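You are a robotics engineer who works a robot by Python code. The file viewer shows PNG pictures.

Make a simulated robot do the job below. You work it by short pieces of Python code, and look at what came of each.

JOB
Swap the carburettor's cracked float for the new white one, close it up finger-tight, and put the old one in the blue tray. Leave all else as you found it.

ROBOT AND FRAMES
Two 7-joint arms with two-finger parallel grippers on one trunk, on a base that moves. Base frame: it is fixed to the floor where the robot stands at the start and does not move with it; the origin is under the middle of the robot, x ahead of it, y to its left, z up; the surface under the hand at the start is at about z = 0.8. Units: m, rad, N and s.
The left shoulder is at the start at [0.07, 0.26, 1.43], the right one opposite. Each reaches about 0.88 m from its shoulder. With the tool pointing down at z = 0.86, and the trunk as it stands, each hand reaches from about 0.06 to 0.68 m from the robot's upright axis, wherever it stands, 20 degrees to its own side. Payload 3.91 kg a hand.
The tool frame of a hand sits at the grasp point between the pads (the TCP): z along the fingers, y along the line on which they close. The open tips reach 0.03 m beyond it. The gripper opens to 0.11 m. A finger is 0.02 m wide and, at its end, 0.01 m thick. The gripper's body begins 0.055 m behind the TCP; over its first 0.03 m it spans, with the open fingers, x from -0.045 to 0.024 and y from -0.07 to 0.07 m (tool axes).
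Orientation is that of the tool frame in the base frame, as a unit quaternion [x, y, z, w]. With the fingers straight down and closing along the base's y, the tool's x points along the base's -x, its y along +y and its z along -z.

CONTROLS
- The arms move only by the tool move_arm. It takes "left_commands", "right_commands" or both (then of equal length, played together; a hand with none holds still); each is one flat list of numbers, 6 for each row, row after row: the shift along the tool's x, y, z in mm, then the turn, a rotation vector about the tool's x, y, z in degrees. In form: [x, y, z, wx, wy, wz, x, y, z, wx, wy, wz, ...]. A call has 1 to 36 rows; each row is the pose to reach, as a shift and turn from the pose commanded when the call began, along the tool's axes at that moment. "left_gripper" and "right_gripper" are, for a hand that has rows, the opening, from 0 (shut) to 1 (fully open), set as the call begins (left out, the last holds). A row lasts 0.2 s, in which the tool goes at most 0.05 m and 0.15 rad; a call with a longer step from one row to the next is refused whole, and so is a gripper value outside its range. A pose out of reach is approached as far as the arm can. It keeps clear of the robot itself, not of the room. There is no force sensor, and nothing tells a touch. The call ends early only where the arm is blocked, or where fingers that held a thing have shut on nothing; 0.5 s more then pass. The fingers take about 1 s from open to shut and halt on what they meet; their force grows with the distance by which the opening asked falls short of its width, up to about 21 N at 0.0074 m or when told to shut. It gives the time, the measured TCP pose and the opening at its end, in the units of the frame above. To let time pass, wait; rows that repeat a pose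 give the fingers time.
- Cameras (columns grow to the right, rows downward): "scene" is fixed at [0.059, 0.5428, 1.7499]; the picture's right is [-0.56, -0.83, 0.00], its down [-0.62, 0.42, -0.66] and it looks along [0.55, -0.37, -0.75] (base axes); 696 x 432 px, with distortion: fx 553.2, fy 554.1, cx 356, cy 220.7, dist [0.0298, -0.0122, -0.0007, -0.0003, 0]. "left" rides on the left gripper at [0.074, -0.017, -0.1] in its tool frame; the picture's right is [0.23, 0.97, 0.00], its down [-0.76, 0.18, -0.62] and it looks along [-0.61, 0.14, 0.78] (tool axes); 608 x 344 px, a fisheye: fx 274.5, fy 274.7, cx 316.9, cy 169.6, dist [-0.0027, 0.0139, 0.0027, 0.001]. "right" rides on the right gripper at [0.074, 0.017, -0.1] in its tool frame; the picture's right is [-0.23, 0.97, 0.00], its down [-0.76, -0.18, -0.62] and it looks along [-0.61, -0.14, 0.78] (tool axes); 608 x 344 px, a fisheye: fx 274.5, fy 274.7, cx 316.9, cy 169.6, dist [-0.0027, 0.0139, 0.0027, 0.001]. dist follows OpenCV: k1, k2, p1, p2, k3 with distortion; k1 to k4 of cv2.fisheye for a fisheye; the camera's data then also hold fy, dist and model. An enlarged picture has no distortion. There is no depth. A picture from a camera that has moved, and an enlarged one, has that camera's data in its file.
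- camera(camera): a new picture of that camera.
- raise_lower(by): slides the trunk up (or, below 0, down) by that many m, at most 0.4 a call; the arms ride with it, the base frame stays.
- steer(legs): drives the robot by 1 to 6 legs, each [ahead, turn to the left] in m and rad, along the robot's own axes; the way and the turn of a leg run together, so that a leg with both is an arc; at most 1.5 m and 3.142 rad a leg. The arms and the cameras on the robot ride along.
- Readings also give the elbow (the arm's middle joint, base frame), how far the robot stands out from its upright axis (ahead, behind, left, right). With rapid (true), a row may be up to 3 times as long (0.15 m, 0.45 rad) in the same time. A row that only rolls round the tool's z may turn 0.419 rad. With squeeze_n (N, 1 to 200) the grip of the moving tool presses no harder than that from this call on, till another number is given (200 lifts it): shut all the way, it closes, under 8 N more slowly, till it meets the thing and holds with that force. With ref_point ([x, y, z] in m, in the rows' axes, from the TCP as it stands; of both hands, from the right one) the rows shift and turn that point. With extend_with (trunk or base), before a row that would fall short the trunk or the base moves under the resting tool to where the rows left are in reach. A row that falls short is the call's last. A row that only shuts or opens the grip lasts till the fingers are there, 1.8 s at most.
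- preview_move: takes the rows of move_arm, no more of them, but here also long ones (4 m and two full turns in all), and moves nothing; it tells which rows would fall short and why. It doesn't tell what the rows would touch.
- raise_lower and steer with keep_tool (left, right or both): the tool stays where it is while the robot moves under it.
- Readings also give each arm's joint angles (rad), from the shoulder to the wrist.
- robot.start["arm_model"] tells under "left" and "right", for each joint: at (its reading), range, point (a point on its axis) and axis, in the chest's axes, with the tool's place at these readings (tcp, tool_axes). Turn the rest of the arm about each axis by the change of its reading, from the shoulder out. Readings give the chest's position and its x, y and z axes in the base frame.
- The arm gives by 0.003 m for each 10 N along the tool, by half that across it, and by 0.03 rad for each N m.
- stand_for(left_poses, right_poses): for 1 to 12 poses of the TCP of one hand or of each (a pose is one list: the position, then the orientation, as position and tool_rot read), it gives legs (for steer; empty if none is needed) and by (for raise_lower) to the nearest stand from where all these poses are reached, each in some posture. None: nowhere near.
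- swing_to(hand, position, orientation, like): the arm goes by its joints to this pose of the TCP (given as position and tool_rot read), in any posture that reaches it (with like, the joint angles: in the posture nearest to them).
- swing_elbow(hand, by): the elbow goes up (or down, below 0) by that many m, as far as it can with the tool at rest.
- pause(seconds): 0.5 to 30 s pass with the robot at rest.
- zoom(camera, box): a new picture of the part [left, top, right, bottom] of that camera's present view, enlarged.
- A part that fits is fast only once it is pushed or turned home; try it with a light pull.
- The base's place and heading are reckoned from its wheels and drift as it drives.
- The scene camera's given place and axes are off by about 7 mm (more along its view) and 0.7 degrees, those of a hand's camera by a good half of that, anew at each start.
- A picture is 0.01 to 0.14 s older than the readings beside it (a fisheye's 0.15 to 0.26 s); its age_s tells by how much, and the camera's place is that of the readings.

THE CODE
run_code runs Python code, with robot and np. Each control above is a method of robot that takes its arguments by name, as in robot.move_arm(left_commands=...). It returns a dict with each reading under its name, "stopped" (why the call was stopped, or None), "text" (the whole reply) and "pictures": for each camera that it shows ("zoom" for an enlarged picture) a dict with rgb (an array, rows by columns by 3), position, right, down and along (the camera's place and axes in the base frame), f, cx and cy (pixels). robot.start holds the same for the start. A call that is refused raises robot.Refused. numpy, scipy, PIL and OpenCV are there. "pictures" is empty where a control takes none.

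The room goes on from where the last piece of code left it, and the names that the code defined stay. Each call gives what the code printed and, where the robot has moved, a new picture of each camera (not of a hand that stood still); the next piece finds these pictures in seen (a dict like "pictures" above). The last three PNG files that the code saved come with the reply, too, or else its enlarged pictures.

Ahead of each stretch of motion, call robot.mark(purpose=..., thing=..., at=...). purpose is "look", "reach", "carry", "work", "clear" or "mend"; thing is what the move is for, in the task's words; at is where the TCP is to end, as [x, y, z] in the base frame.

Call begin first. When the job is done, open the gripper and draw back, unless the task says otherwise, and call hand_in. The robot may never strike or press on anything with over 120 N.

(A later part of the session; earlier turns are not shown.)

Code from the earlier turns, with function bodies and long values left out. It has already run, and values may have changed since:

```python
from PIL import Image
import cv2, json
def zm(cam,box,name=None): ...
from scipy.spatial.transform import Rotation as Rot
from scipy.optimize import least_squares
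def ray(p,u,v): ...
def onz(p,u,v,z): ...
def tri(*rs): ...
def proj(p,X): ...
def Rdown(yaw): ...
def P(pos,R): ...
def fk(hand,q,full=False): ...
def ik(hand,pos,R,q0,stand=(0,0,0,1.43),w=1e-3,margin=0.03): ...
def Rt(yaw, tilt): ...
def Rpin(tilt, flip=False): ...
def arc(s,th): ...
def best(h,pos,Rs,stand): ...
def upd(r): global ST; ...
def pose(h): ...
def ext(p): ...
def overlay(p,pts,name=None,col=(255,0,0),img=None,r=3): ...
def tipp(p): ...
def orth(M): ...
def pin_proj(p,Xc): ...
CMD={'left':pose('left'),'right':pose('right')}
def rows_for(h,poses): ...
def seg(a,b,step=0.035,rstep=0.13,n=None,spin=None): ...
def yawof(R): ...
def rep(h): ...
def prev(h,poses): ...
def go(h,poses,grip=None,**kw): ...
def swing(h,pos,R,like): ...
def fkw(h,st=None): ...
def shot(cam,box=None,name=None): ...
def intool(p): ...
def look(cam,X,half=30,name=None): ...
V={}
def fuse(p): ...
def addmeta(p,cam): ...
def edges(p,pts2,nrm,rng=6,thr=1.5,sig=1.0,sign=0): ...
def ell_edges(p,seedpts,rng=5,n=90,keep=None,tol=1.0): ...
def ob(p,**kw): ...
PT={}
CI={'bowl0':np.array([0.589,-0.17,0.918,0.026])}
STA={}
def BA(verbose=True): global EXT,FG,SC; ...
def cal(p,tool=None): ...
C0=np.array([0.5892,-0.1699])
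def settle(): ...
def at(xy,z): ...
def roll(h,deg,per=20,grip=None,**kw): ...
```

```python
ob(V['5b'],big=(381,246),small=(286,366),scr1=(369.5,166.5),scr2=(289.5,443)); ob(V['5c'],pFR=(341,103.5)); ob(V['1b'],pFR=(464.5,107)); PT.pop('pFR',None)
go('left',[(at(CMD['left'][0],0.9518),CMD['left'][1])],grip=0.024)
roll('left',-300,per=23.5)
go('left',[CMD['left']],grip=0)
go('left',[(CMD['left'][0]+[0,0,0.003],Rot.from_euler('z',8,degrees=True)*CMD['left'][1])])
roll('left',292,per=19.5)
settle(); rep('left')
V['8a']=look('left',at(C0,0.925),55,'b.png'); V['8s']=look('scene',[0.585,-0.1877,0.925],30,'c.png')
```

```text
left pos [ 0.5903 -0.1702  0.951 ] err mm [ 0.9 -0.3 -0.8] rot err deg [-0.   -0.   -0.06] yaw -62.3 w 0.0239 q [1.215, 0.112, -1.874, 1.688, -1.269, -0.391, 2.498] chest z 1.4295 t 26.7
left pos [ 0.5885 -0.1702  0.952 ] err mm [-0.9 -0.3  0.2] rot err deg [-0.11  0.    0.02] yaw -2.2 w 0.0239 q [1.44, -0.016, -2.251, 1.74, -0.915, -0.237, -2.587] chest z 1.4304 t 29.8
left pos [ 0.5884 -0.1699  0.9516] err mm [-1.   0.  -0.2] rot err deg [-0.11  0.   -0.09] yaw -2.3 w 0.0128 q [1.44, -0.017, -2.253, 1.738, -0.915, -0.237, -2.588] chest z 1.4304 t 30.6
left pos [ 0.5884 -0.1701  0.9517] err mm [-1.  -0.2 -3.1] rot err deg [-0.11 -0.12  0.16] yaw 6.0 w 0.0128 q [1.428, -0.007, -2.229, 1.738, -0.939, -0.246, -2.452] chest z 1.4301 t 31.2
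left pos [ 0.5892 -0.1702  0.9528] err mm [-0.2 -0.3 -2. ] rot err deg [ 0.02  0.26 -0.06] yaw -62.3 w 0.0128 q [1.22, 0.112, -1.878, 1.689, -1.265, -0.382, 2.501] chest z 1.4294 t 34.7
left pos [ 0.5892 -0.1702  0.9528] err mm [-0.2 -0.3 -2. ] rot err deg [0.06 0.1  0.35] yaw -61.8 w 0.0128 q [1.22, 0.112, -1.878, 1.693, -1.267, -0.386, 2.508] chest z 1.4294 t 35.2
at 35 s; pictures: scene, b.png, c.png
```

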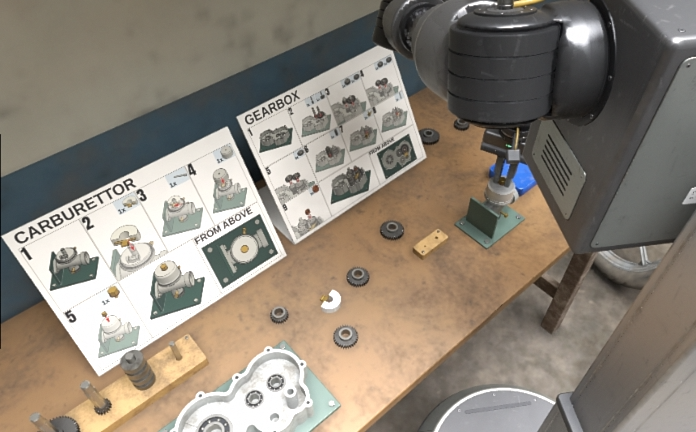

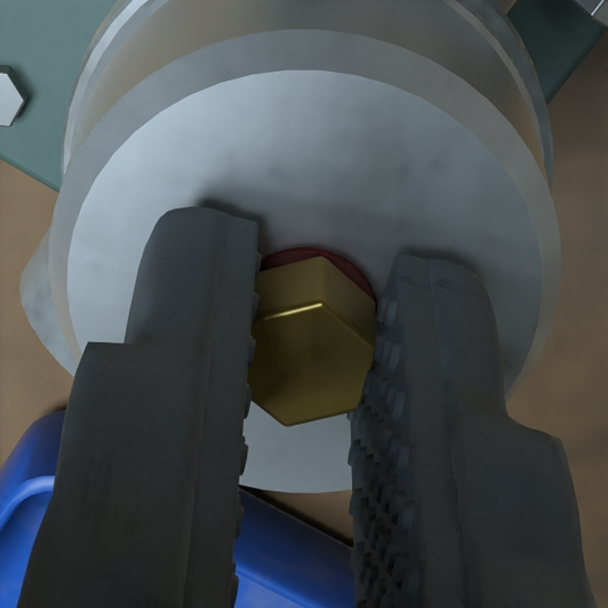

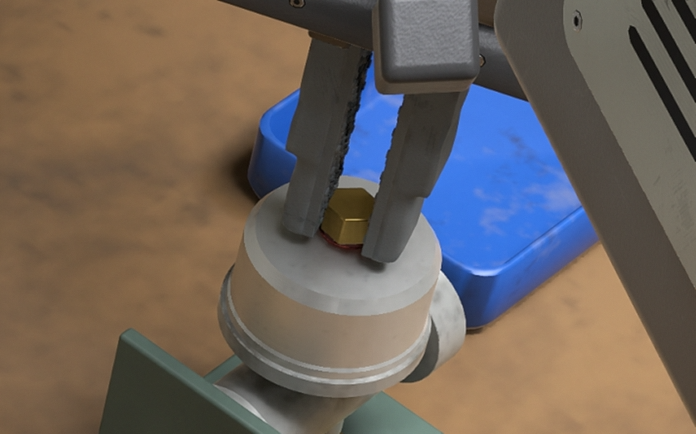

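```python
def undo_stroke(z):
    go('left',[(at(CMD['left'][0],z),CMD['left'][1])],grip=0.024)
    roll('left',-300,per=23.5)
    go('left',[CMD['left']],grip=0)
    go('left',[(CMD['left'][0]+[0,0,0.003],Rot.from_euler('z',8,degrees=True)*CMD['left'][1])])
    roll('left',292,per=19.5)
undo_stroke(0.9528)
settle(); rep('left')
V['9a']=look('left',at(C0,0.925),55,'b.png'); V['9s']=look('scene',[0.585,-0.1877,0.925],30,'c.png')
```

```text
left pos [ 0.5905 -0.1706  0.9522] err mm [ 1.1 -0.7 -0.6] rot err deg [ 0.06  0.1  -0.06] yaw -62.3 w 0.0241 q [1.22, 0.108, -1.878, 1.684, -1.265, -0.382, 2.494] chest z 1.4294 t 36.1
left pos [ 0.5881 -0.1702  0.9538] err mm [-1.3 -0.3  1. ] rot err deg [ 0.11 -0.   -0.09] yaw -2.3 w 0.0241 q [1.449, -0.021, -2.26, 1.74, -0.909, -0.227, -2.585] chest z 1.4304 t 39.2
left pos [ 0.5884 -0.17    0.9536] err mm [-1.  -0.1  0.8] rot err deg [ 0.11 -0.   -0.21] yaw -2.4 w 0.013 q [1.449, -0.021, -2.26, 1.738, -0.909, -0.225, -2.587] chest z 1.4304 t 40.0
left pos [ 0.5885 -0.17    0.9537] err mm [-0.9 -0.1 -2.1] rot err deg [0.22 0.13 0.04] yaw 5.8 w 0.013 q [1.438, -0.01, -2.236, 1.74, -0.934, -0.234, -2.45] chest z 1.4297 t 40.6
left pos [ 0.5887 -0.1705  0.9528] err mm [-0.7 -0.6 -3. ] rot err deg [-0.06 -0.1   0.19] yaw -62.0 w 0.013 q [1.239, 0.105, -1.906, 1.7, -1.243, -0.377, 2.517] chest z 1.4301 t 44.1
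left pos [ 0.5887 -0.1705  0.9528] err mm [-0.7 -0.6 -3. ] rot err deg [-0.06 -0.1   0.04] yaw -62.2 w 0.013 q [1.239, 0.106, -1.906, 1.7, -1.243, -0.375, 2.515] chest z 1.4301 t 44.6
at 45 s; pictures: scene, b.png, c.png
```

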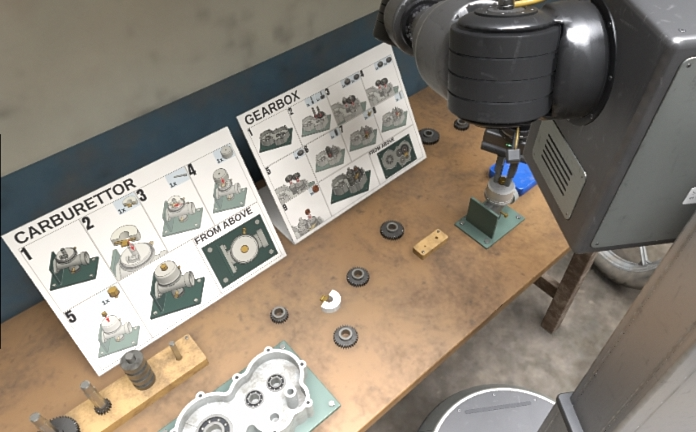

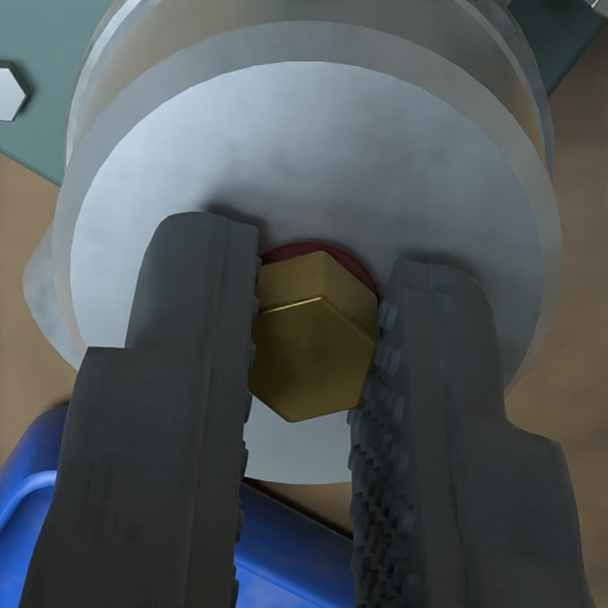

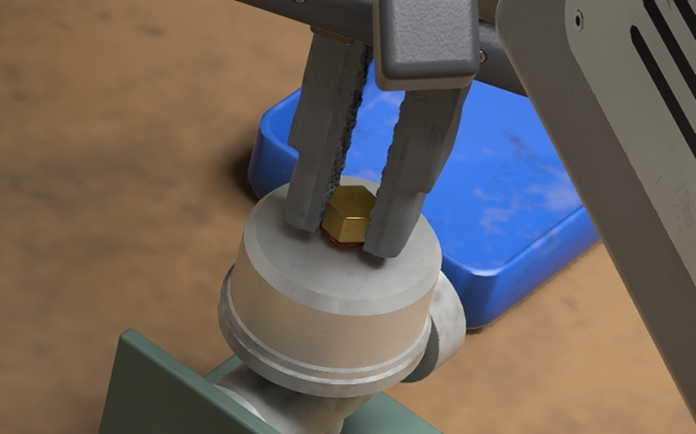

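```python
def circle_pts(c,n=120):
    t=np.linspace(0,2*np.pi,n,endpoint=False); return np.c_[c[0]+c[3]*np.cos(t),c[1]+c[3]*np.sin(t),np.full(n,c[2])],np.c_[-np.sin(t),np.cos(t),np.zeros(n)]
def poly_pts(vs,n=8,closed=True,m=0.2):
    X=[];T=[]
    for i in range(len(vs) if closed else len(vs)-1):
        a,b=np.array(vs[i]),np.array(vs[(i+1)%len(vs)])
        for s in np.linspace(m,1-m,n): X.append(a+(b-a)*s); T.append((b-a)/np.linalg.norm(b-a))
    return np.array(X),np.array(T)
def fit_edges(views,x0,sig,rngs=(10,5,3),name=None,thr=1.0):
    """views: list of functions x -> (picture, X, T); sig: prior sigma per parameter"""
    x=np.array(x0,float); x0=x.copy()
    for rng in rngs:
        data=[]
        for vf in views:
            p,X,T=vf(x); a=proj(p,X); b=proj(p,X+T*1e-4); t=b-a; t/=np.linalg.norm(t,axis=1)[:,None]; n=np.c_[-t[:,1],t[:,0]]
            e=edges(p,a,n,rng,thr=thr); data.append((e,n,~np.isnan(e[:,0])))
        def f(y):
            r=[]
            for vf,(e,n,ok) in zip(views,data):
                p,X,T=vf(y); r.append(((proj(p,X)-e)*n).sum(1)[ok])
            return np.concatenate(r+[(y-x0)/sig*0.5])
        s=least_squares(f,x,loss='cauchy',f_scale=max(0.5,rng/5),diff_step=None,x_scale=np.array(sig,float)); x=s.x
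    res=s.fun[:-len(x)]
    if name:
        ims=[]
        for vf in views:
            p,X,T=vf(x); im=overlay(p,X,r=1); ims.append(np.pad(im,((0,608-im.shape[0]),(0,0),(0,0))))
        Image.fromarray(np.hstack(ims)).save(name)
    return x,(np.abs(res)<1).sum(),len(res)
def loc_bowl(p,name=None):
    tp,tR=fuse(p); X,T=circle_pts(CI['bowl0'])
    x,k,n=fit_edges([lambda x:(cal(p,(tp+x/1000,tR)),X,T)],[0,0,0],[2,2,2],name=name)
    return (tp+x/1000,tR),k,n
def hexv(c,ang,r=0.0079): return [np.array(c)+r*np.array([np.cos(np.radians(ang+60*k)),np.sin(np.radians(ang+60*k)),0]) for k in range(6)]
BA()
C0=CI['bowl0'][:2].copy()
for k,far in [('3a',(284,403)),('5a',(286,396)),('6a',(289,399)),('7a',(289,411)),('8a',(287,426)),('9a',(292,422))]:
    p=V[k]; tl,a,b=loc_bowl(p); q=cal(p,tl); o,d=ray(q,*far); xd=tl[1].apply([1,0,0]); xd[2]=0
    lam=((at(C0,0)-o)@xd-0.0079)/(d@xd); X=o+lam*d
    print(k,tl[0],'cmd',p['cp'],'fused',fuse(p)[0],a,b,'hex top z %.4f'%X[2])
```

```text
L [ 1.38  0.78 -4.64 -0.12 -0.27 -0.47] [0.34 0.22 0.4  0.05 0.09 0.08]
R [ 1.48  0.81 -0.37  0.25  0.29  0.25] [0.43 0.27 0.45 0.08 0.14 0.08]
S [ 1.01  0.48 -2.9   0.39 -0.24  0.38] odo [-0.77  0.36  0.17] fing [9.71 0.86]
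('left', 0.0) [-0.04 -0.02 -0.   -0.    0.01 -0.  ] [0.6262 0.0928 1.0614]
('left', 6.0) [ 0.06  0.13  0.14 -0.01  0.   -0.02] [ 0.5891 -0.1693  1.0046]
('left', 9.9) [ 0.31  0.19  0.08  0.03 -0.02 -0.03] [ 0.5887 -0.1699  0.9754]
('left', 14.3) [ 0.01 -0.61 -0.12 -0.01 -0.    0.03] [ 0.5891 -0.1701  0.9513]
('left', 17.2) [-0.38  0.2   0.08  0.    0.01  0.02] [ 0.5897 -0.1697  0.9514]
('right', 0.0) [ 0.02  0.02 -0.15 -0.02  0.01  0.  ] [ 0.5143 -0.3474  1.0764]
big [ 0.6107 -0.0242  0.8169] [0.36 0.41 0.79]
hex0 [ 0.5894 -0.1699  0.9293] [0.28 0.3  0.52]
pFL [ 0.6171 -0.1039  0.8107] [0.34 0.36 0.86]
pFR [ 0.631  -0.2127  0.8083] [0.48 0.43 3.83]
pNL [ 0.5458 -0.1131  0.8105] [0.35 0.36 0.77]
pNR [ 0.56   -0.222   0.8101] [0.36 0.34 0.81]
scr1 [ 0.6215 -0.0379  0.8193] [0.35 0.4  0.78]
scr2 [0.5952 0.0252 0.819 ] [0.41 0.48 0.82]
small [0.606  0.0114 0.817 ] [0.4  0.46 0.81]
bowl0 [ 0.5895 -0.1698  0.9184  0.0259]
3a [ 0.5887 -0.1698  0.9752] cmd [ 0.589 -0.17   0.975] fused [ 0.5884 -0.1701  0.9753] 88 98 hex top z 0.9289
5a [ 0.5895 -0.1702  0.9512] cmd [ 0.5894 -0.1699  0.9505] fused [ 0.5891 -0.1695  0.9514] 83 88 hex top z 0.9292
6a [ 0.5896 -0.1696  0.9515] cmd [ 0.5894 -0.1699  0.9505] fused [ 0.5901 -0.1699  0.9513] 85 88 hex top z 0.9297
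7a [ 0.5897 -0.1698  0.9518] cmd [ 0.5894 -0.1699  0.9525] fused [ 0.5905 -0.1701  0.9517] 86 90 hex top z 0.9305
8a [ 0.5894 -0.1692  0.9528] cmd [ 0.5894 -0.1699  0.9548] fused [ 0.5894 -0.1698  0.9527] 88 90 hex top z 0.9311
9a [ 0.5898 -0.1699  0.9541] cmd [ 0.5894 -0.1699  0.9558] fused [ 0.5898 -0.1703  0.9537] 89 95 hex top z 0.9320
at 45 s; pictures: none, as the robot has not moved
```

```python
undo_stroke(0.9530)
settle()
V['10a']=look('left',at(C0,0.925),55,'b.png'); V['10s']=look('scene',[0.585,-0.1877,0.925],30,'c.png')
print(loc_bowl(V['10a'])[0][0],CMD['left'][0])
```

```text
left pos [ 0.5891 -0.1703  0.953 ] err mm [-0.3 -0.4  0. ] rot err deg [-0.06 -0.1  -0.06] yaw -62.3 w 0.0237 q [1.236, 0.105, -1.906, 1.696, -1.241, -0.379, 2.512] chest z 1.4301 t 45.4
left pos [ 0.5888 -0.1699  0.9535] err mm [-0.6  0.   0.5] rot err deg [-0.   -0.11 -0.09] yaw -2.3 w 0.0237 q [1.459, -0.026, -2.274, 1.747, -0.895, -0.225, -2.574] chest z 1.4302 t 48.5
left pos [ 0.5892 -0.1703  0.9534] err mm [-0.2 -0.4  0.4] rot err deg [-0.   -0.11  0.02] yaw -2.2 w 0.0132 q [1.459, -0.028, -2.274, 1.744, -0.895, -0.223, -2.574] chest z 1.4302 t 49.5
left pos [ 0.5892 -0.1704  0.9534] err mm [-0.2 -0.5 -2.6] rot err deg [ 0.12 -0.11  0.16] yaw 6.0 w 0.0132 q [1.447, -0.019, -2.251, 1.742, -0.922, -0.23, -2.44] chest z 1.4294 t 50.2
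left pos [ 0.5894 -0.1707  0.9567] err mm [ 0.  -0.8  0.7] rot err deg [0.16 0.04 0.1 ] yaw -62.1 w 0.0132 q [1.243, 0.106, -1.902, 1.705, -1.25, -0.37, 2.522] chest z 1.4283 t 53.6
[ 0.5898 -0.1699  0.956 ] [ 0.5894 -0.1699  0.956 ]
at 54 s; pictures: scene, b.png, c.png
```

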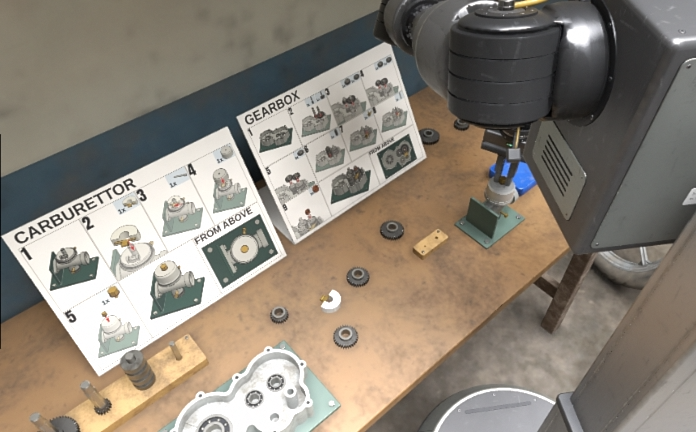

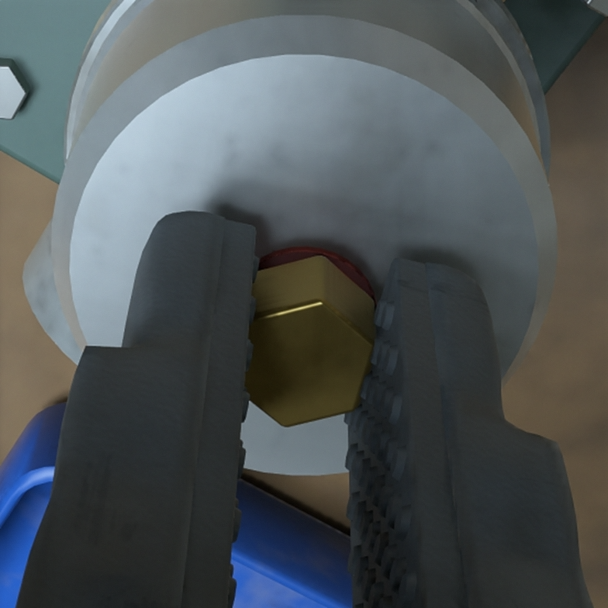

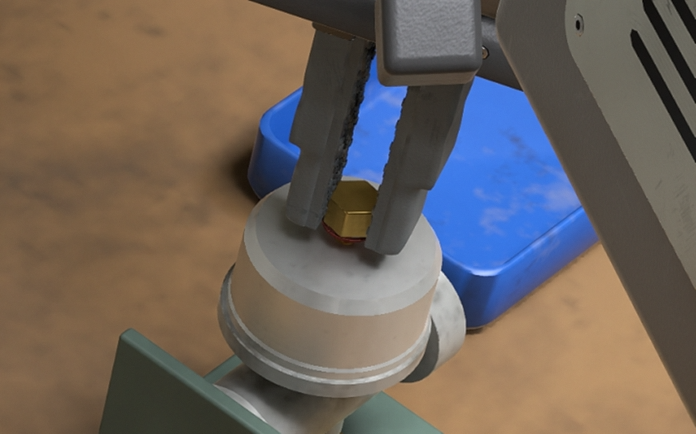

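```python
robot.mark(purpose='carry',thing='bowl bolt to its hole in the wooden block',at=[0.6107,-0.0242,0.849])
go('left',[(at(CMD['left'][0],0.960),CMD['left'][1])])
if pose('left')[0][2]>0.958:
    go('left',seg(CMD['left'],(at(CMD['left'][0],0.982),CMD['left'][1]),step=0.008))
settle()
V['11a']=look('left',at(C0,0.94),55,'b.png'); V['11s']=look('scene',[0.585,-0.1877,0.935],30,'c.png')
print(loc_bowl(V['11a'])[0][0],CMD['left'][0])
```

```text
left pos [ 0.5892 -0.1696  0.9598] err mm [-0.2  0.3 -0.2] rot err deg [-0.   -0.   -0.22] yaw -62.4 w 0.0132 q [1.248, 0.106, -1.897, 1.716, -1.257, -0.368, 2.529] chest z 1.4283 t 54.6
left pos [ 0.5897 -0.1696  0.9816] err mm [ 0.3  0.3 -0.4] rot err deg [-0.06 -0.1  -0.22] yaw -62.4 w 0.0132 q [1.337, 0.093, -1.948, 1.78, -1.225, -0.309, 2.602] chest z 1.4288 t 55.6
[ 0.5901 -0.1701  0.9826] [ 0.5894 -0.1699  0.982 ]
at 56 s; pictures: scene, left, b.png, c.png
```

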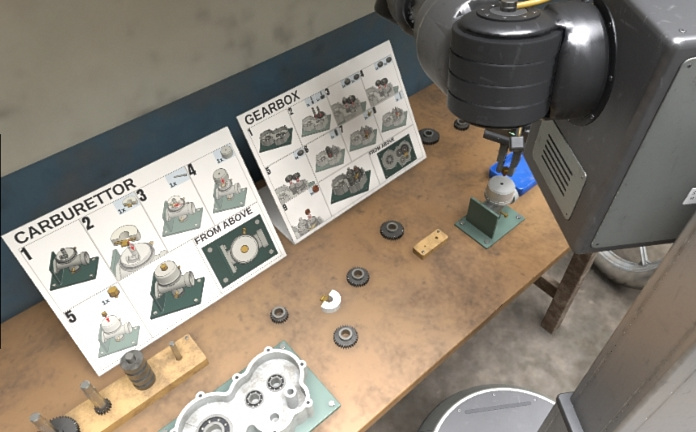

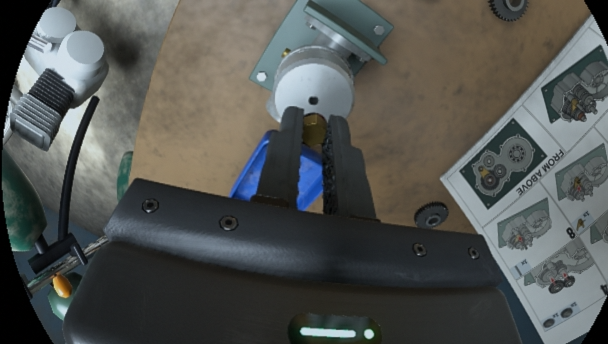

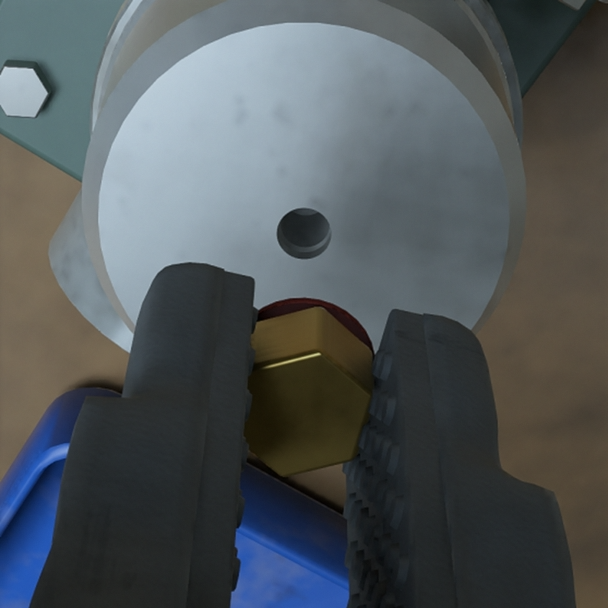

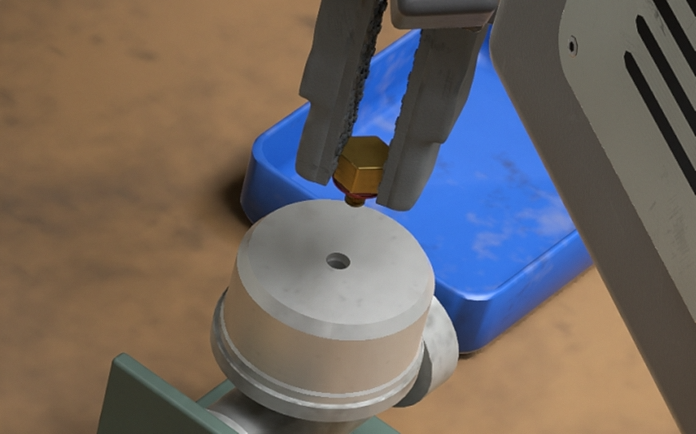

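```python
from scipy.interpolate import CubicSpline, PchipInterpolator
def curve(h,wps,spin=0,R1=None,step=0.035,rstep=0.13,n=None):
    """smooth path through way points, turning on the way"""
    p0,R0=CMD[h]; W=np.array([p0]+[np.array(w,float) for w in wps]); d=np.r_[0,np.cumsum(np.linalg.norm(np.diff(W,axis=0),axis=1))]
    sp=PchipInterpolator(d,W); rv=np.array([0,0,np.radians(spin)]) if R1 is None else (R1*R0.inv()).as_rotvec()
    if n is None: n=max(2,int(np.ceil(d[-1]*1.3/step)),int(np.ceil(np.linalg.norm(rv)/rstep)))
    out=[]
    for k in range(1,n+1):
        s=k/n; e=0.5*s+0.5*(3*s*s-2*s**3); out.append((sp(e*d[-1]),Rot.from_rotvec(rv*s)*R0))
    return out
tl=loc_bowl(V['11a'])[0]; q=cal(V['11a'],tl); s=cal(V['11s'])
e=ell_edges(V['11a'],[(304,207),(277,233),(331,233),(304,259),(285,215),(323,251)]); Hh=np.array([onz(q,*uv,CI['bowl0'][2]) for uv in e]); c=(Hh.max(0)+Hh.min(0))/2; print('bowl hole',c,np.linalg.norm(Hh-c,axis=1).mean())
e=ell_edges(V['1c'],[(386,310),(370,326),(406,330),(390,346),(375,315),(401,342)]); Hh=np.array([onz(cal(V['1c']),*uv,PT['big'][2]) for uv in e]); c=(Hh.max(0)+Hh.min(0))/2; print('block hole',c,np.linalg.norm(Hh-c,axis=1).mean())
X,res=tri(ray(q,(319+285)/2,(352+477)/2+1.5),ray(s,366,152)); print('hex top in tool',tl[1].inv().apply(X-tl[0]),res)
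print('tip',tri(ray(s,355,199.5),(X,np.array([0,0,1.])))[0]-tl[0])
path=curve('left',[[0.601,-0.085,0.968],[0.6095,-0.032,0.92],at(PT['big'],0.885)],spin=-20)
prev('left',path); go('left',path); settle()
V['12a']=look('left',at(PT['big'],0.825),65,'a.png'); V['12s']=look('scene',[0.606,-0.04,0.83],30,'b.png')
```

```text
bowl hole [ 0.5895 -0.1698  0.9184] 0.0034438943117933163
block hole [ 0.6107 -0.0241  0.8169] 0.0035081382603507193
hex top in tool [ 0.     -0.0003  0.0211] [np.float64(0.3), np.float64(0.3)]
tip [-0.0006 -0.0004 -0.0396]
every row is in reach
left pos [ 0.6114 -0.0251  0.8835] err mm [ 0.7 -0.9 -1.5] rot err deg [ 0.16  0.01 -0.26] yaw -82.5 w 0.0132 q [1.155, 0.433, -2.108, 1.833, -0.955, -0.536, 1.908] chest z 1.43 t 58.1
at 59 s; pictures: scene, left, a.png, b.png
```

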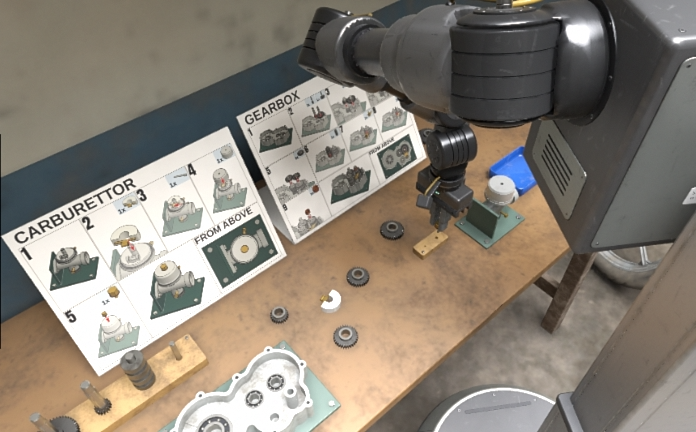

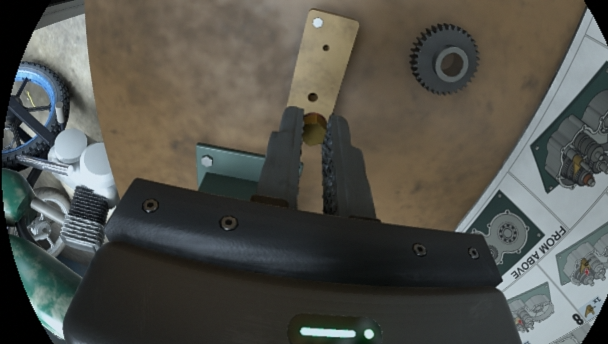

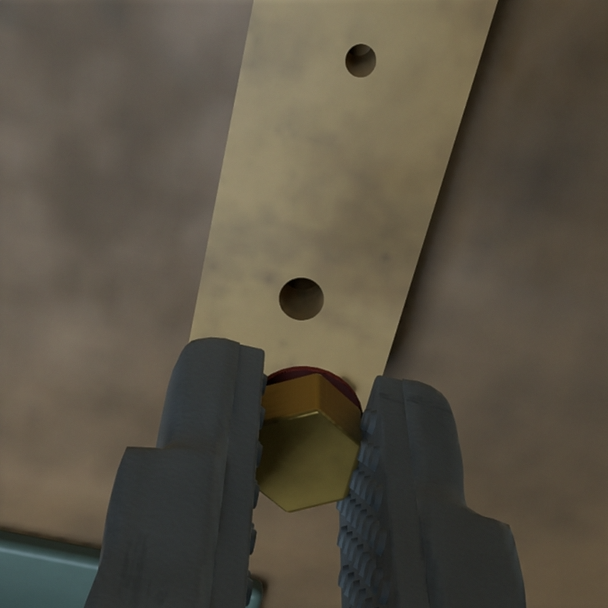

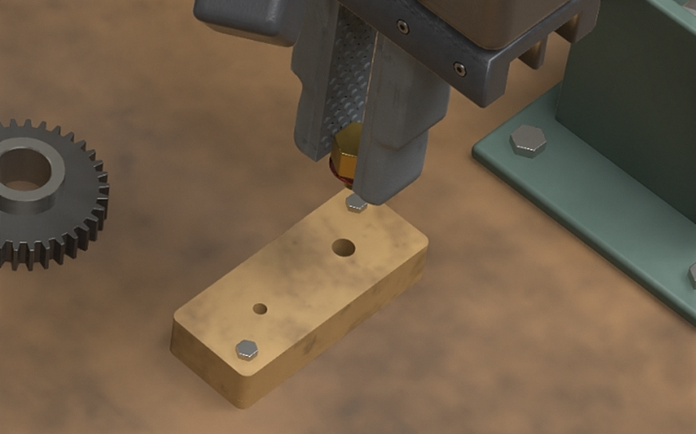

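```python
def ellc(p,seed):
    e=ell_edges(p,seed,rng=4); return cv2.fitEllipse(e.astype(np.float32))[0]
def circ(u,v,a,b): return [(u+a*np.cos(t),v+b*np.sin(t)) for t in np.linspace(0,6,8)]
ob(V['12a'],big=ellc(V['12a'],circ(301,299,22.5,21)),small=ellc(V['12a'],circ(360.5,60.5,15.5,17)))
BA()
tl=STA[('left',V['12a']['t'])]; print(tl[0]-CMD['left'][0],np.degrees((tl[1]*CMD['left'][1].inv()).as_rotvec()))
tip=tl[0]+tl[1].apply([0,-0.0002,0.040]); print('tip',tip,PT['big']-tip)
```

```text
L [ 1.31  0.76 -4.58 -0.13 -0.26 -0.49] [0.32 0.21 0.39 0.05 0.08 0.08]
R [ 1.4   0.81 -0.33  0.26  0.31  0.25] [0.41 0.27 0.44 0.08 0.14 0.08]
S [ 0.72  0.94 -2.58  0.39 -0.23  0.39] odo [-0.96  0.29  0.19] fing [9.7  0.83]
('left', 0.0) [-0.05  0.05  0.02 -0.    0.01 -0.01] [0.6259 0.093  1.0614]
('left', 6.0) [ 0.05  0.2   0.1  -0.    0.   -0.02] [ 0.5891 -0.1692  1.0046]
('left', 9.9) [ 0.19  0.21  0.02  0.03 -0.02 -0.03] [ 0.5886 -0.1699  0.9753]
('left', 14.3) [-0.02 -0.63 -0.13 -0.01  0.    0.03] [ 0.5891 -0.1701  0.9513]
('left', 17.2) [-0.53  0.29  0.05  0.    0.01  0.02] [ 0.5895 -0.1696  0.9514]
('left', 58.6) [ 0.27 -0.15  0.12 -0.   -0.    0.  ] [ 0.6117 -0.025   0.8847]
('right', 0.0) [ 0.03 -0.05 -0.15 -0.02  0.01  0.  ] [ 0.5143 -0.3474  1.0764]
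big [ 0.6105 -0.024   0.8165] [0.31 0.31 0.63]
hex0 [ 0.5894 -0.1698  0.9291] [0.26 0.27 0.46]
pFL [ 0.6171 -0.1038  0.8104] [0.31 0.32 0.76]
pFR [ 0.631  -0.2127  0.8077] [0.47 0.43 3.74]
pNL [ 0.5457 -0.113   0.8102] [0.32 0.33 0.67]
pNR [ 0.5599 -0.222   0.8098] [0.34 0.34 0.75]
scr1 [ 0.6214 -0.0377  0.819 ] [0.3  0.32 0.64]
scr2 [0.5951 0.0253 0.8187] [0.35 0.37 0.68]
small [0.6058 0.0116 0.8167] [0.33 0.34 0.66]
bowl0 [ 0.5894 -0.1698  0.9183  0.0259]
[ 0.0011 -0.0008 -0.0003] [ 0.2071  0.0701 -0.1887]
tip [ 0.6115 -0.0249  0.8447] [-0.001   0.0009 -0.0281]
at 59 s; pictures: none, as the robot has not moved
```

```python
go('left',seg(CMD['left'],(at(CMD['left'][0]+[-0.0006,0.0005,0],0.861),CMD['left'][1]),step=0.012)); settle()
V['13a']=shot('left',[255,15,395,155],'a.png'); V['13s']=look('scene',[0.606,-0.04,0.83],30,'b.png')
def block_model():
    X1,T1=circle_pts(np.r_[PT['small'],0.0021],24); X2,T2=poly_pts(hexv(PT['scr2'],SCR_ANG,SCR_R),4)
    return np.r_[X1,X2],np.r_[T1,T2]
p=V['13a']; print(proj(cal(p),[PT['small'],PT['scr2']]))
V['13b']=look('left',(PT['small']+PT['scr2'])/2,30,'c.png');print(proj(cal(V['13b']),[PT['small'],PT['scr2']]))
```

```text
left pos [ 0.6102 -0.0233  0.8602] err mm [ 0.1  0.4 -0.8] rot err deg [ 0.24  0.1  -0.26] yaw -82.5 w 0.0132 q [1.117, 0.417, -2.131, 1.761, -0.892, -0.534, 1.85] chest z 1.4295 t 59.6
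[[318.7528 237.2814]
 [284.1223 106.4802]]
[[338.7941 465.7664]
 [263.5391 181.5237]]
at 60 s; pictures: scene, left, a.png, b.png, c.png
```

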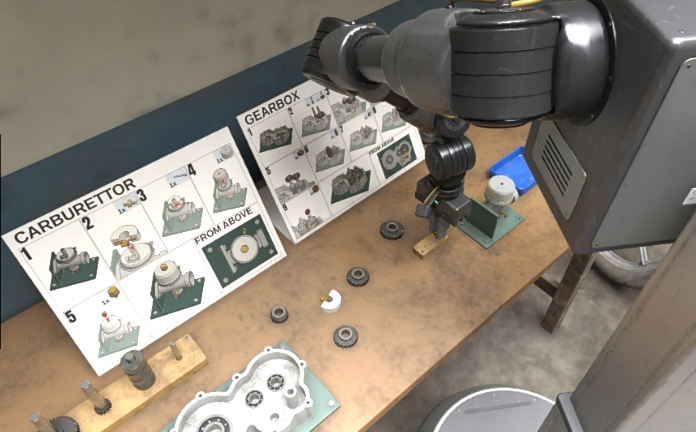

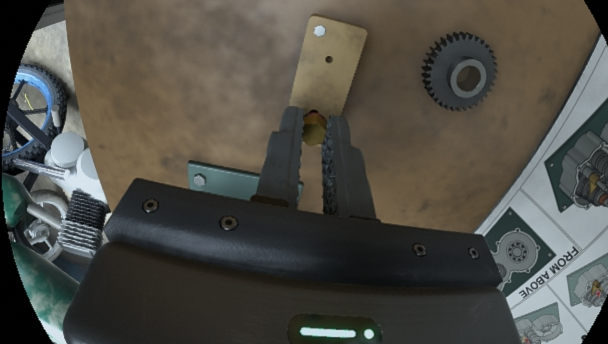

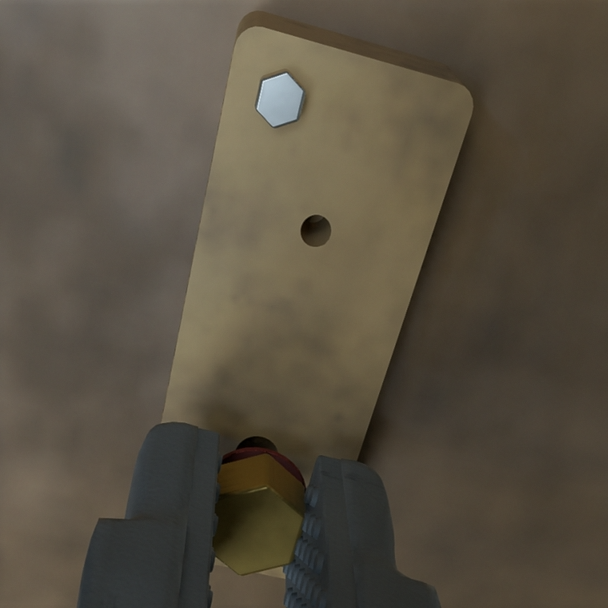

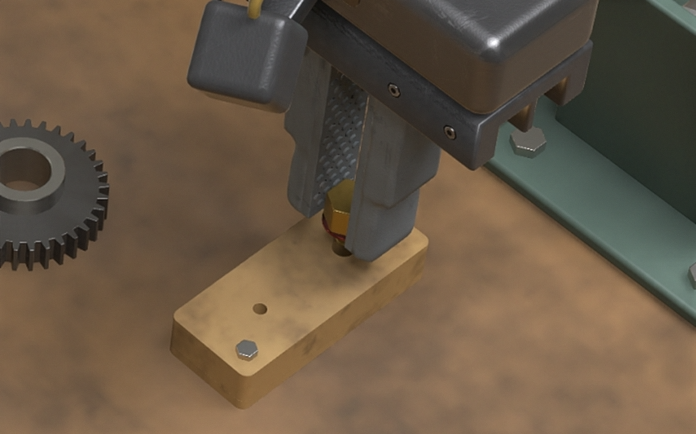

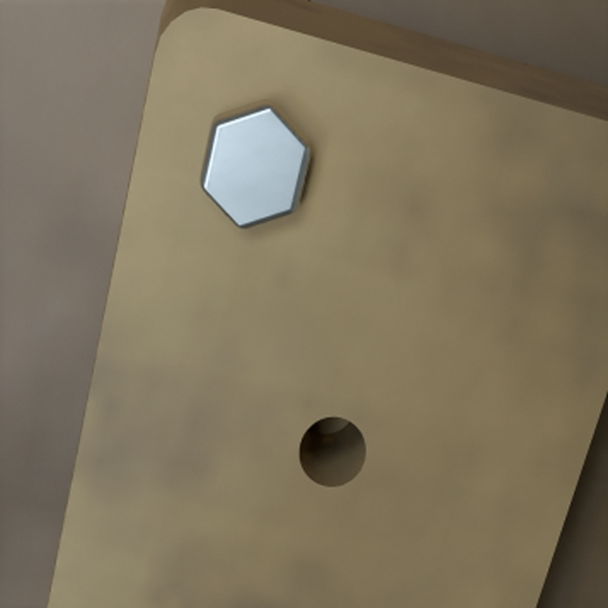

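```python
def loc_pts(obs):
    tp,tR=fuse(obs[0][0])
    def f(x): return np.concatenate([proj(cal(p,(tp+x/1000,tR)),X)[0]-uv for p,X,uv in obs]+[x/0.6])
    s=least_squares(f,np.zeros(3)); return (tp+s.x/1000,tR),s.fun.round(1)
tl,res=loc_pts([(V['13b'],PT['small'],np.array([332.7,452])),(V['13b'],PT['scr2'],np.array([254.5,167]))])
tip=tl[0]+tl[1].apply([0,-0.0002,0.040]); d=PT['big']-tip; print(res,tl[0],'offset',d)
if np.linalg.norm(d[:2])<0.0012:
    tgt=CMD['left'][0]+[0.8*d[0],0.8*d[1],0]
    go('left',[(at(tgt,z),CMD['left'][1]) for z in (0.859,0.856,0.853,0.8505,0.849)]); settle()
    V['14a']=shot('left',[255,15,395,155],'a.png'); V['14s']=look('scene',[0.606,-0.04,0.83],30,'b.png'); print(fuse(V['14a'])[0])
```

```text
[-1.1  0.6  1.1 -0.4  1.2 -0.9  0.5] [ 0.6104 -0.0242  0.861 ] offset [ 0.0004  0.0001 -0.0044]
left pos [ 0.6102 -0.0236  0.8492] err mm [-0.1 -0.   0.2] rot err deg [ 0.24  0.1  -0.26] yaw -82.5 w 0.0132 q [1.094, 0.415, -2.133, 1.724, -0.866, -0.534, 1.817] chest z 1.4295 t 61.5
[ 0.6104 -0.0235  0.8497]
at 62 s; pictures: scene, left, a.png, b.png
```

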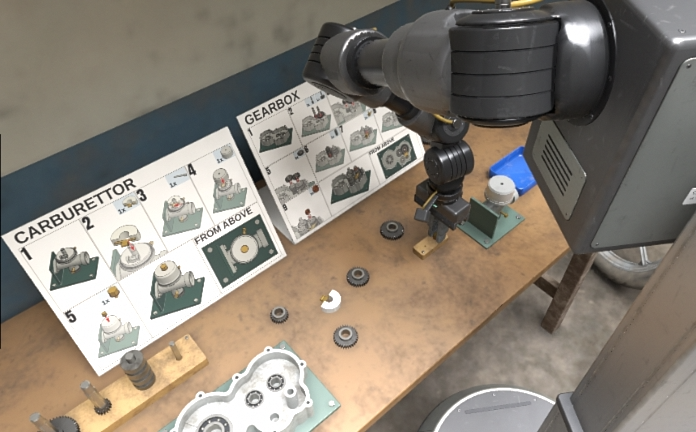

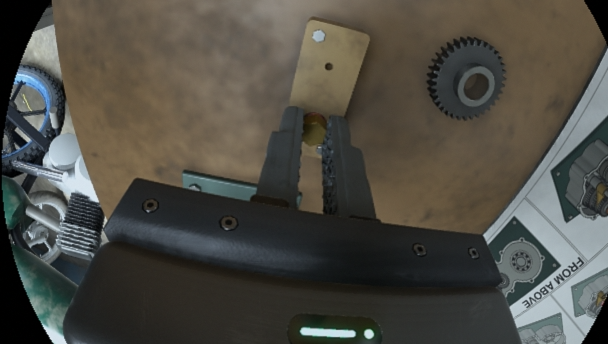

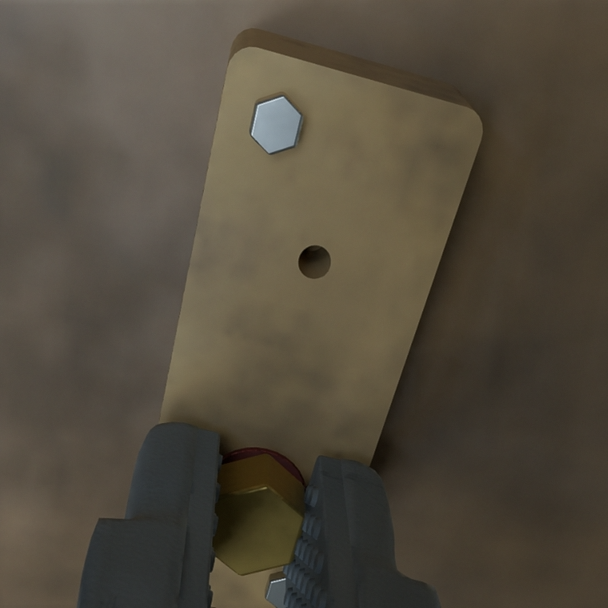

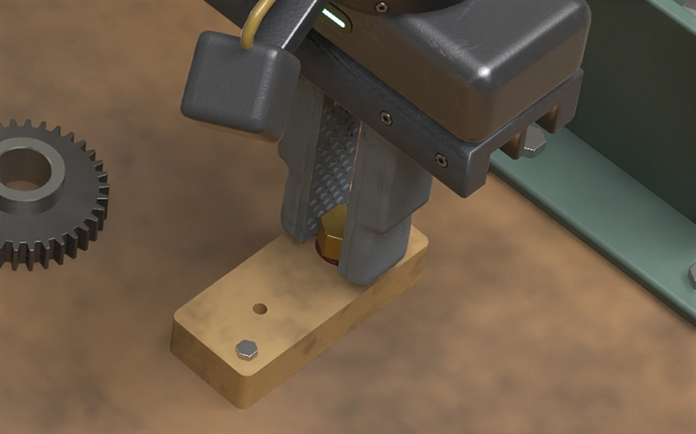

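```python
BOLT_REST=CMD['left']
s=cal(V['11s'])
def on_axis_circle(p,uv,r):
    o,d=ray(p,*uv); a=d[:2]@d[:2]; w=o[:2]-C0; b=2*w@d[:2]; c=w@w-r*r; lam=(-b-np.sqrt(b*b-4*a*c))/2/a; return o+lam*d
def sil_r(p,uv):
    X,res=tri(ray(p,*uv),(at(C0,0),np.array([0,0,1.]))); return 2*res[0],X[2]
print([sil_r(s,uv) for uv in [(232,272),(435,275),(222,320),(211,340)]])
print([on_axis_circle(s,uv,r)[2] for uv,r in [((330,339),0.029),((320,393),0.0295),((318,404),0.031),((318,410),0.0325),((318,421),0.0325)]])
robot.mark(purpose='clear',thing='bowl bolt',at=list(at(CMD['left'][0],0.875)))
go('left',[CMD['left']],grip=0.026)
go('left',seg(CMD['left'],(at(CMD['left'][0],0.875),CMD['left'][1]),n=2))
robot.mark(purpose='reach',thing='float bowl',at=list(at(C0,0.928)))
path=curve('left',[[0.608,-0.04,0.935],[0.598,-0.11,0.972],at(C0,0.968)],spin=-180,rstep=0.145)
prev('left',path); go('left',path,grip=0.08)
V['15s']=shot('scene',[410,165,540,260],'a.png')
```

```text
[(np.float64(28.2), np.float64(0.9050677385143325)), (np.float64(28.04), np.float64(0.9223146076432859)), (np.float64(27.8), np.float64(0.8849179311975685)), (np.float64(29.6), np.float64(0.875827121420431))]
[np.float64(0.914513282666379), np.float64(0.8926292897057659), np.float64(0.8895107992315242), np.float64(0.8885503084737165), np.float64(0.8839660838896393)]
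left pos [ 0.6105 -0.0236  0.8492] err mm [ 0.2 -0.   0.2] rot err deg [ 0.15  0.17 -0.1 ] yaw -82.3 w 0.0258 q [1.094, 0.415, -2.133, 1.723, -0.867, -0.534, 1.817] chest z 1.4295 t 62.5
left pos [ 0.6118 -0.0236  0.8742] err mm [ 1.5 -0.  -0.8] rot err deg [ 0.08  0.09 -0.26] yaw -82.5 w 0.0258 q [1.138, 0.433, -2.112, 1.806, -0.932, -0.539, 1.88] chest z 1.4295 t 63.4
every row is in reach
left pos [ 0.5908 -0.17    0.9684] err mm [ 1.3 -0.2  0.4] rot err deg [ 0.24  0.1  -0.26] yaw 97.5 w 0.0797 q [1.466, -0.007, -2.224, 1.766, -0.948, -0.218, -0.831] chest z 1.4307 t 68.3
at 68 s; pictures: scene, left, a.png
```

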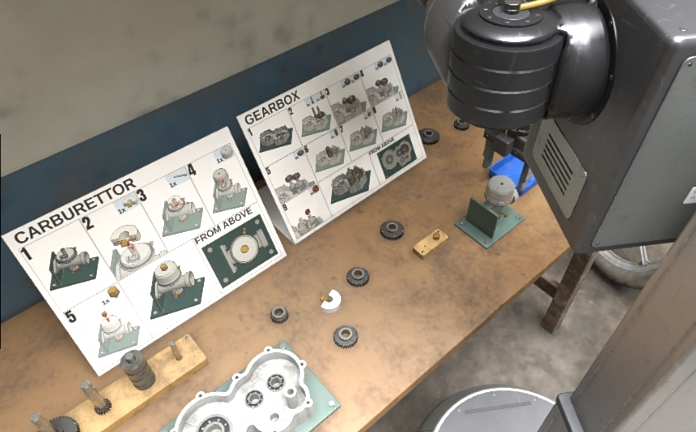

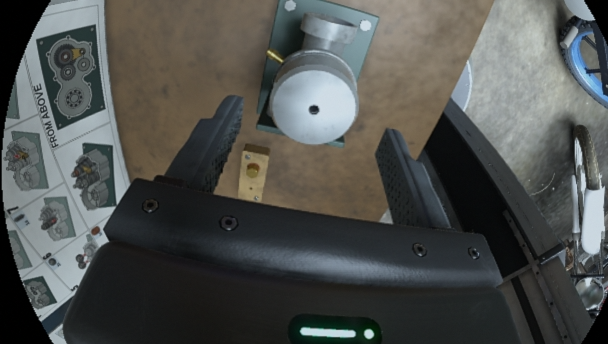

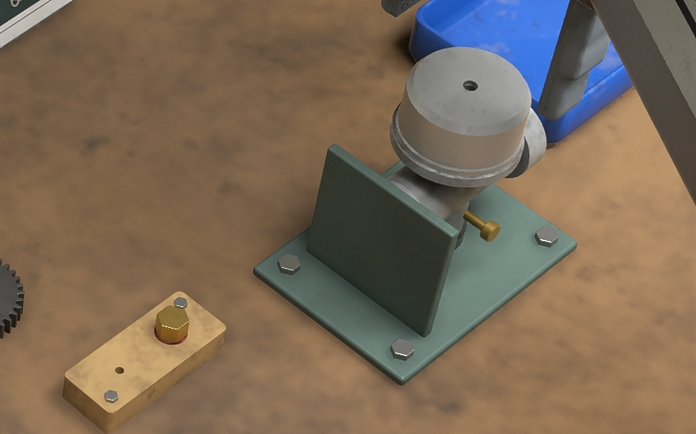

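```python
go('left',seg(CMD['left'],(at(C0,0.929),CMD['left'][1]),step=0.014))
go('left',[CMD['left']],grip=0)
V['16a']=shot('left',[235,50,395,210],'a.png'); BOWL_GRIP=CMD['left']
robot.mark(purpose='carry',thing='float bowl, off and onto the bench',at=[0.70,-0.075,0.84])
go('left',[(at(C0-[0.0005,0],z),CMD['left'][1]) for z in (0.931,0.934,0.938)])
if pose('left')[0][2]>0.935:
    go('left',seg(CMD['left'],(at(C0-[0.0005,0],0.985),CMD['left'][1]),step=0.01))
settle()
V['17a']=shot('left',[235,20,395,180],'b.png'); V['17s']=look('scene',[0.585,-0.1877,0.90],30,'c.png')
```

```text
left pos [ 0.5895 -0.1698  0.9283] err mm [-0.   0.  -0.7] rot err deg [ 0.31  0.18 -0.1 ] yaw 97.7 w 0.0797 q [1.354, 0.007, -2.206, 1.662, -0.955, -0.265, -0.925] chest z 1.4302 t 69.3
left pos [ 0.5892 -0.1699  0.9282] err mm [-0.3 -0.1 -0.8] rot err deg [ 0.17 -0.15 -0.1 ] yaw 97.7 w 0.0568 q [1.354, 0.005, -2.208, 1.663, -0.955, -0.272, -0.923] chest z 1.4302 t 70.5
left pos [ 0.5893 -0.1699  0.9375] err mm [ 0.3 -0.1 -0.5] rot err deg [ 0.17 -0.15 -0.1 ] yaw 97.7 w 0.0568 q [1.374, 0.01, -2.194, 1.695, -0.972, -0.269, -0.901] chest z 1.4302 t 71.5
left pos [ 0.5898 -0.1703  0.9835] err mm [ 0.8 -0.5 -1.5] rot err deg [ 0.17 -0.15 -0.1 ] yaw 97.7 w 0.0568 q [1.461, 0.026, -2.138, 1.805, -1.037, -0.234, -0.819] chest z 1.4302 t 72.9
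at 73 s; pictures: scene, left, a.png, b.png, c.png
```

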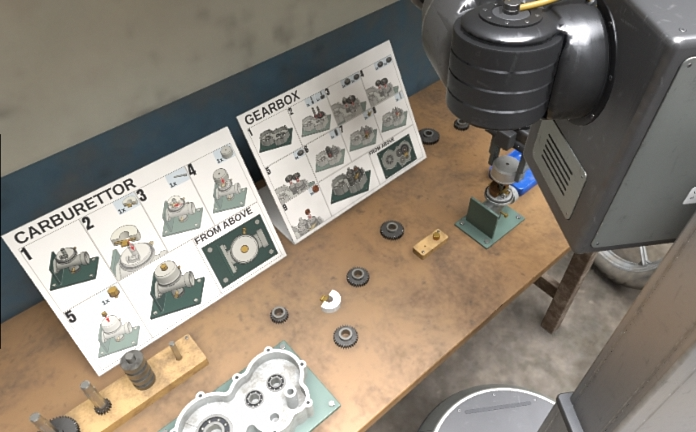

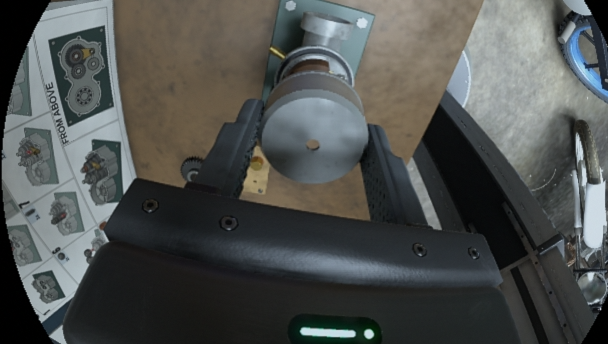

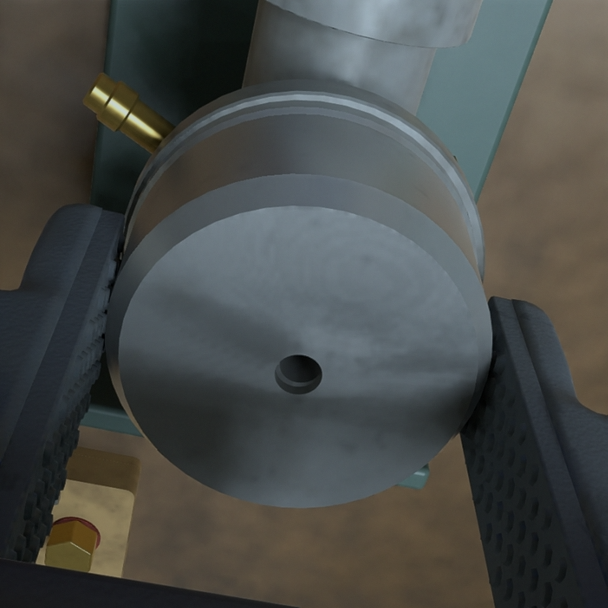

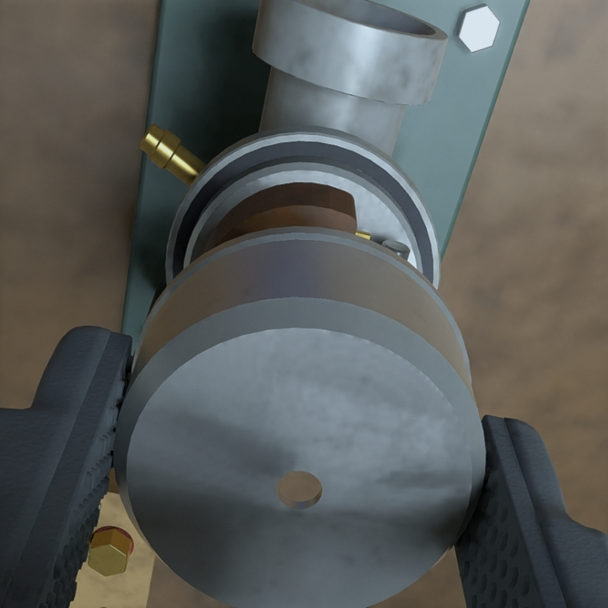

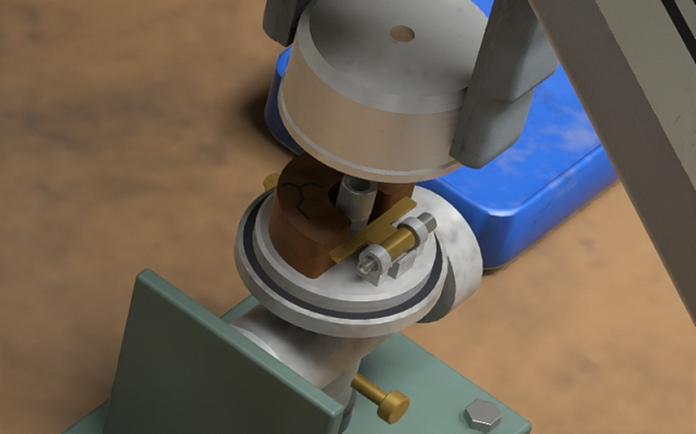

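```python
go('left',seg(CMD['left'],([0.613,-0.128,0.98],Rdown(85)),n=3)); settle()
V['18a']=look('left',[0.582,-0.171,0.895],45,'a.png'); V['18b']=look('left',[0.573,-0.173,0.895],28,'b.png'); V['18s']=look('scene',[0.58,-0.1877,0.895],20,'c.png')
V['18c']=shot('left',[230,0,430,120])
```

```text
left pos [ 0.6122 -0.1277  0.9783] err mm [-0.8  0.3 -1.7] rot err deg [-0.01 -0.16 -0.11] yaw 84.9 w 0.0568 q [1.478, 0.138, -2.197, 1.874, -0.977, -0.271, -1.103] chest z 1.4303 t 74.5
at 75 s; pictures: scene, left, a.png, b.png, c.png
```

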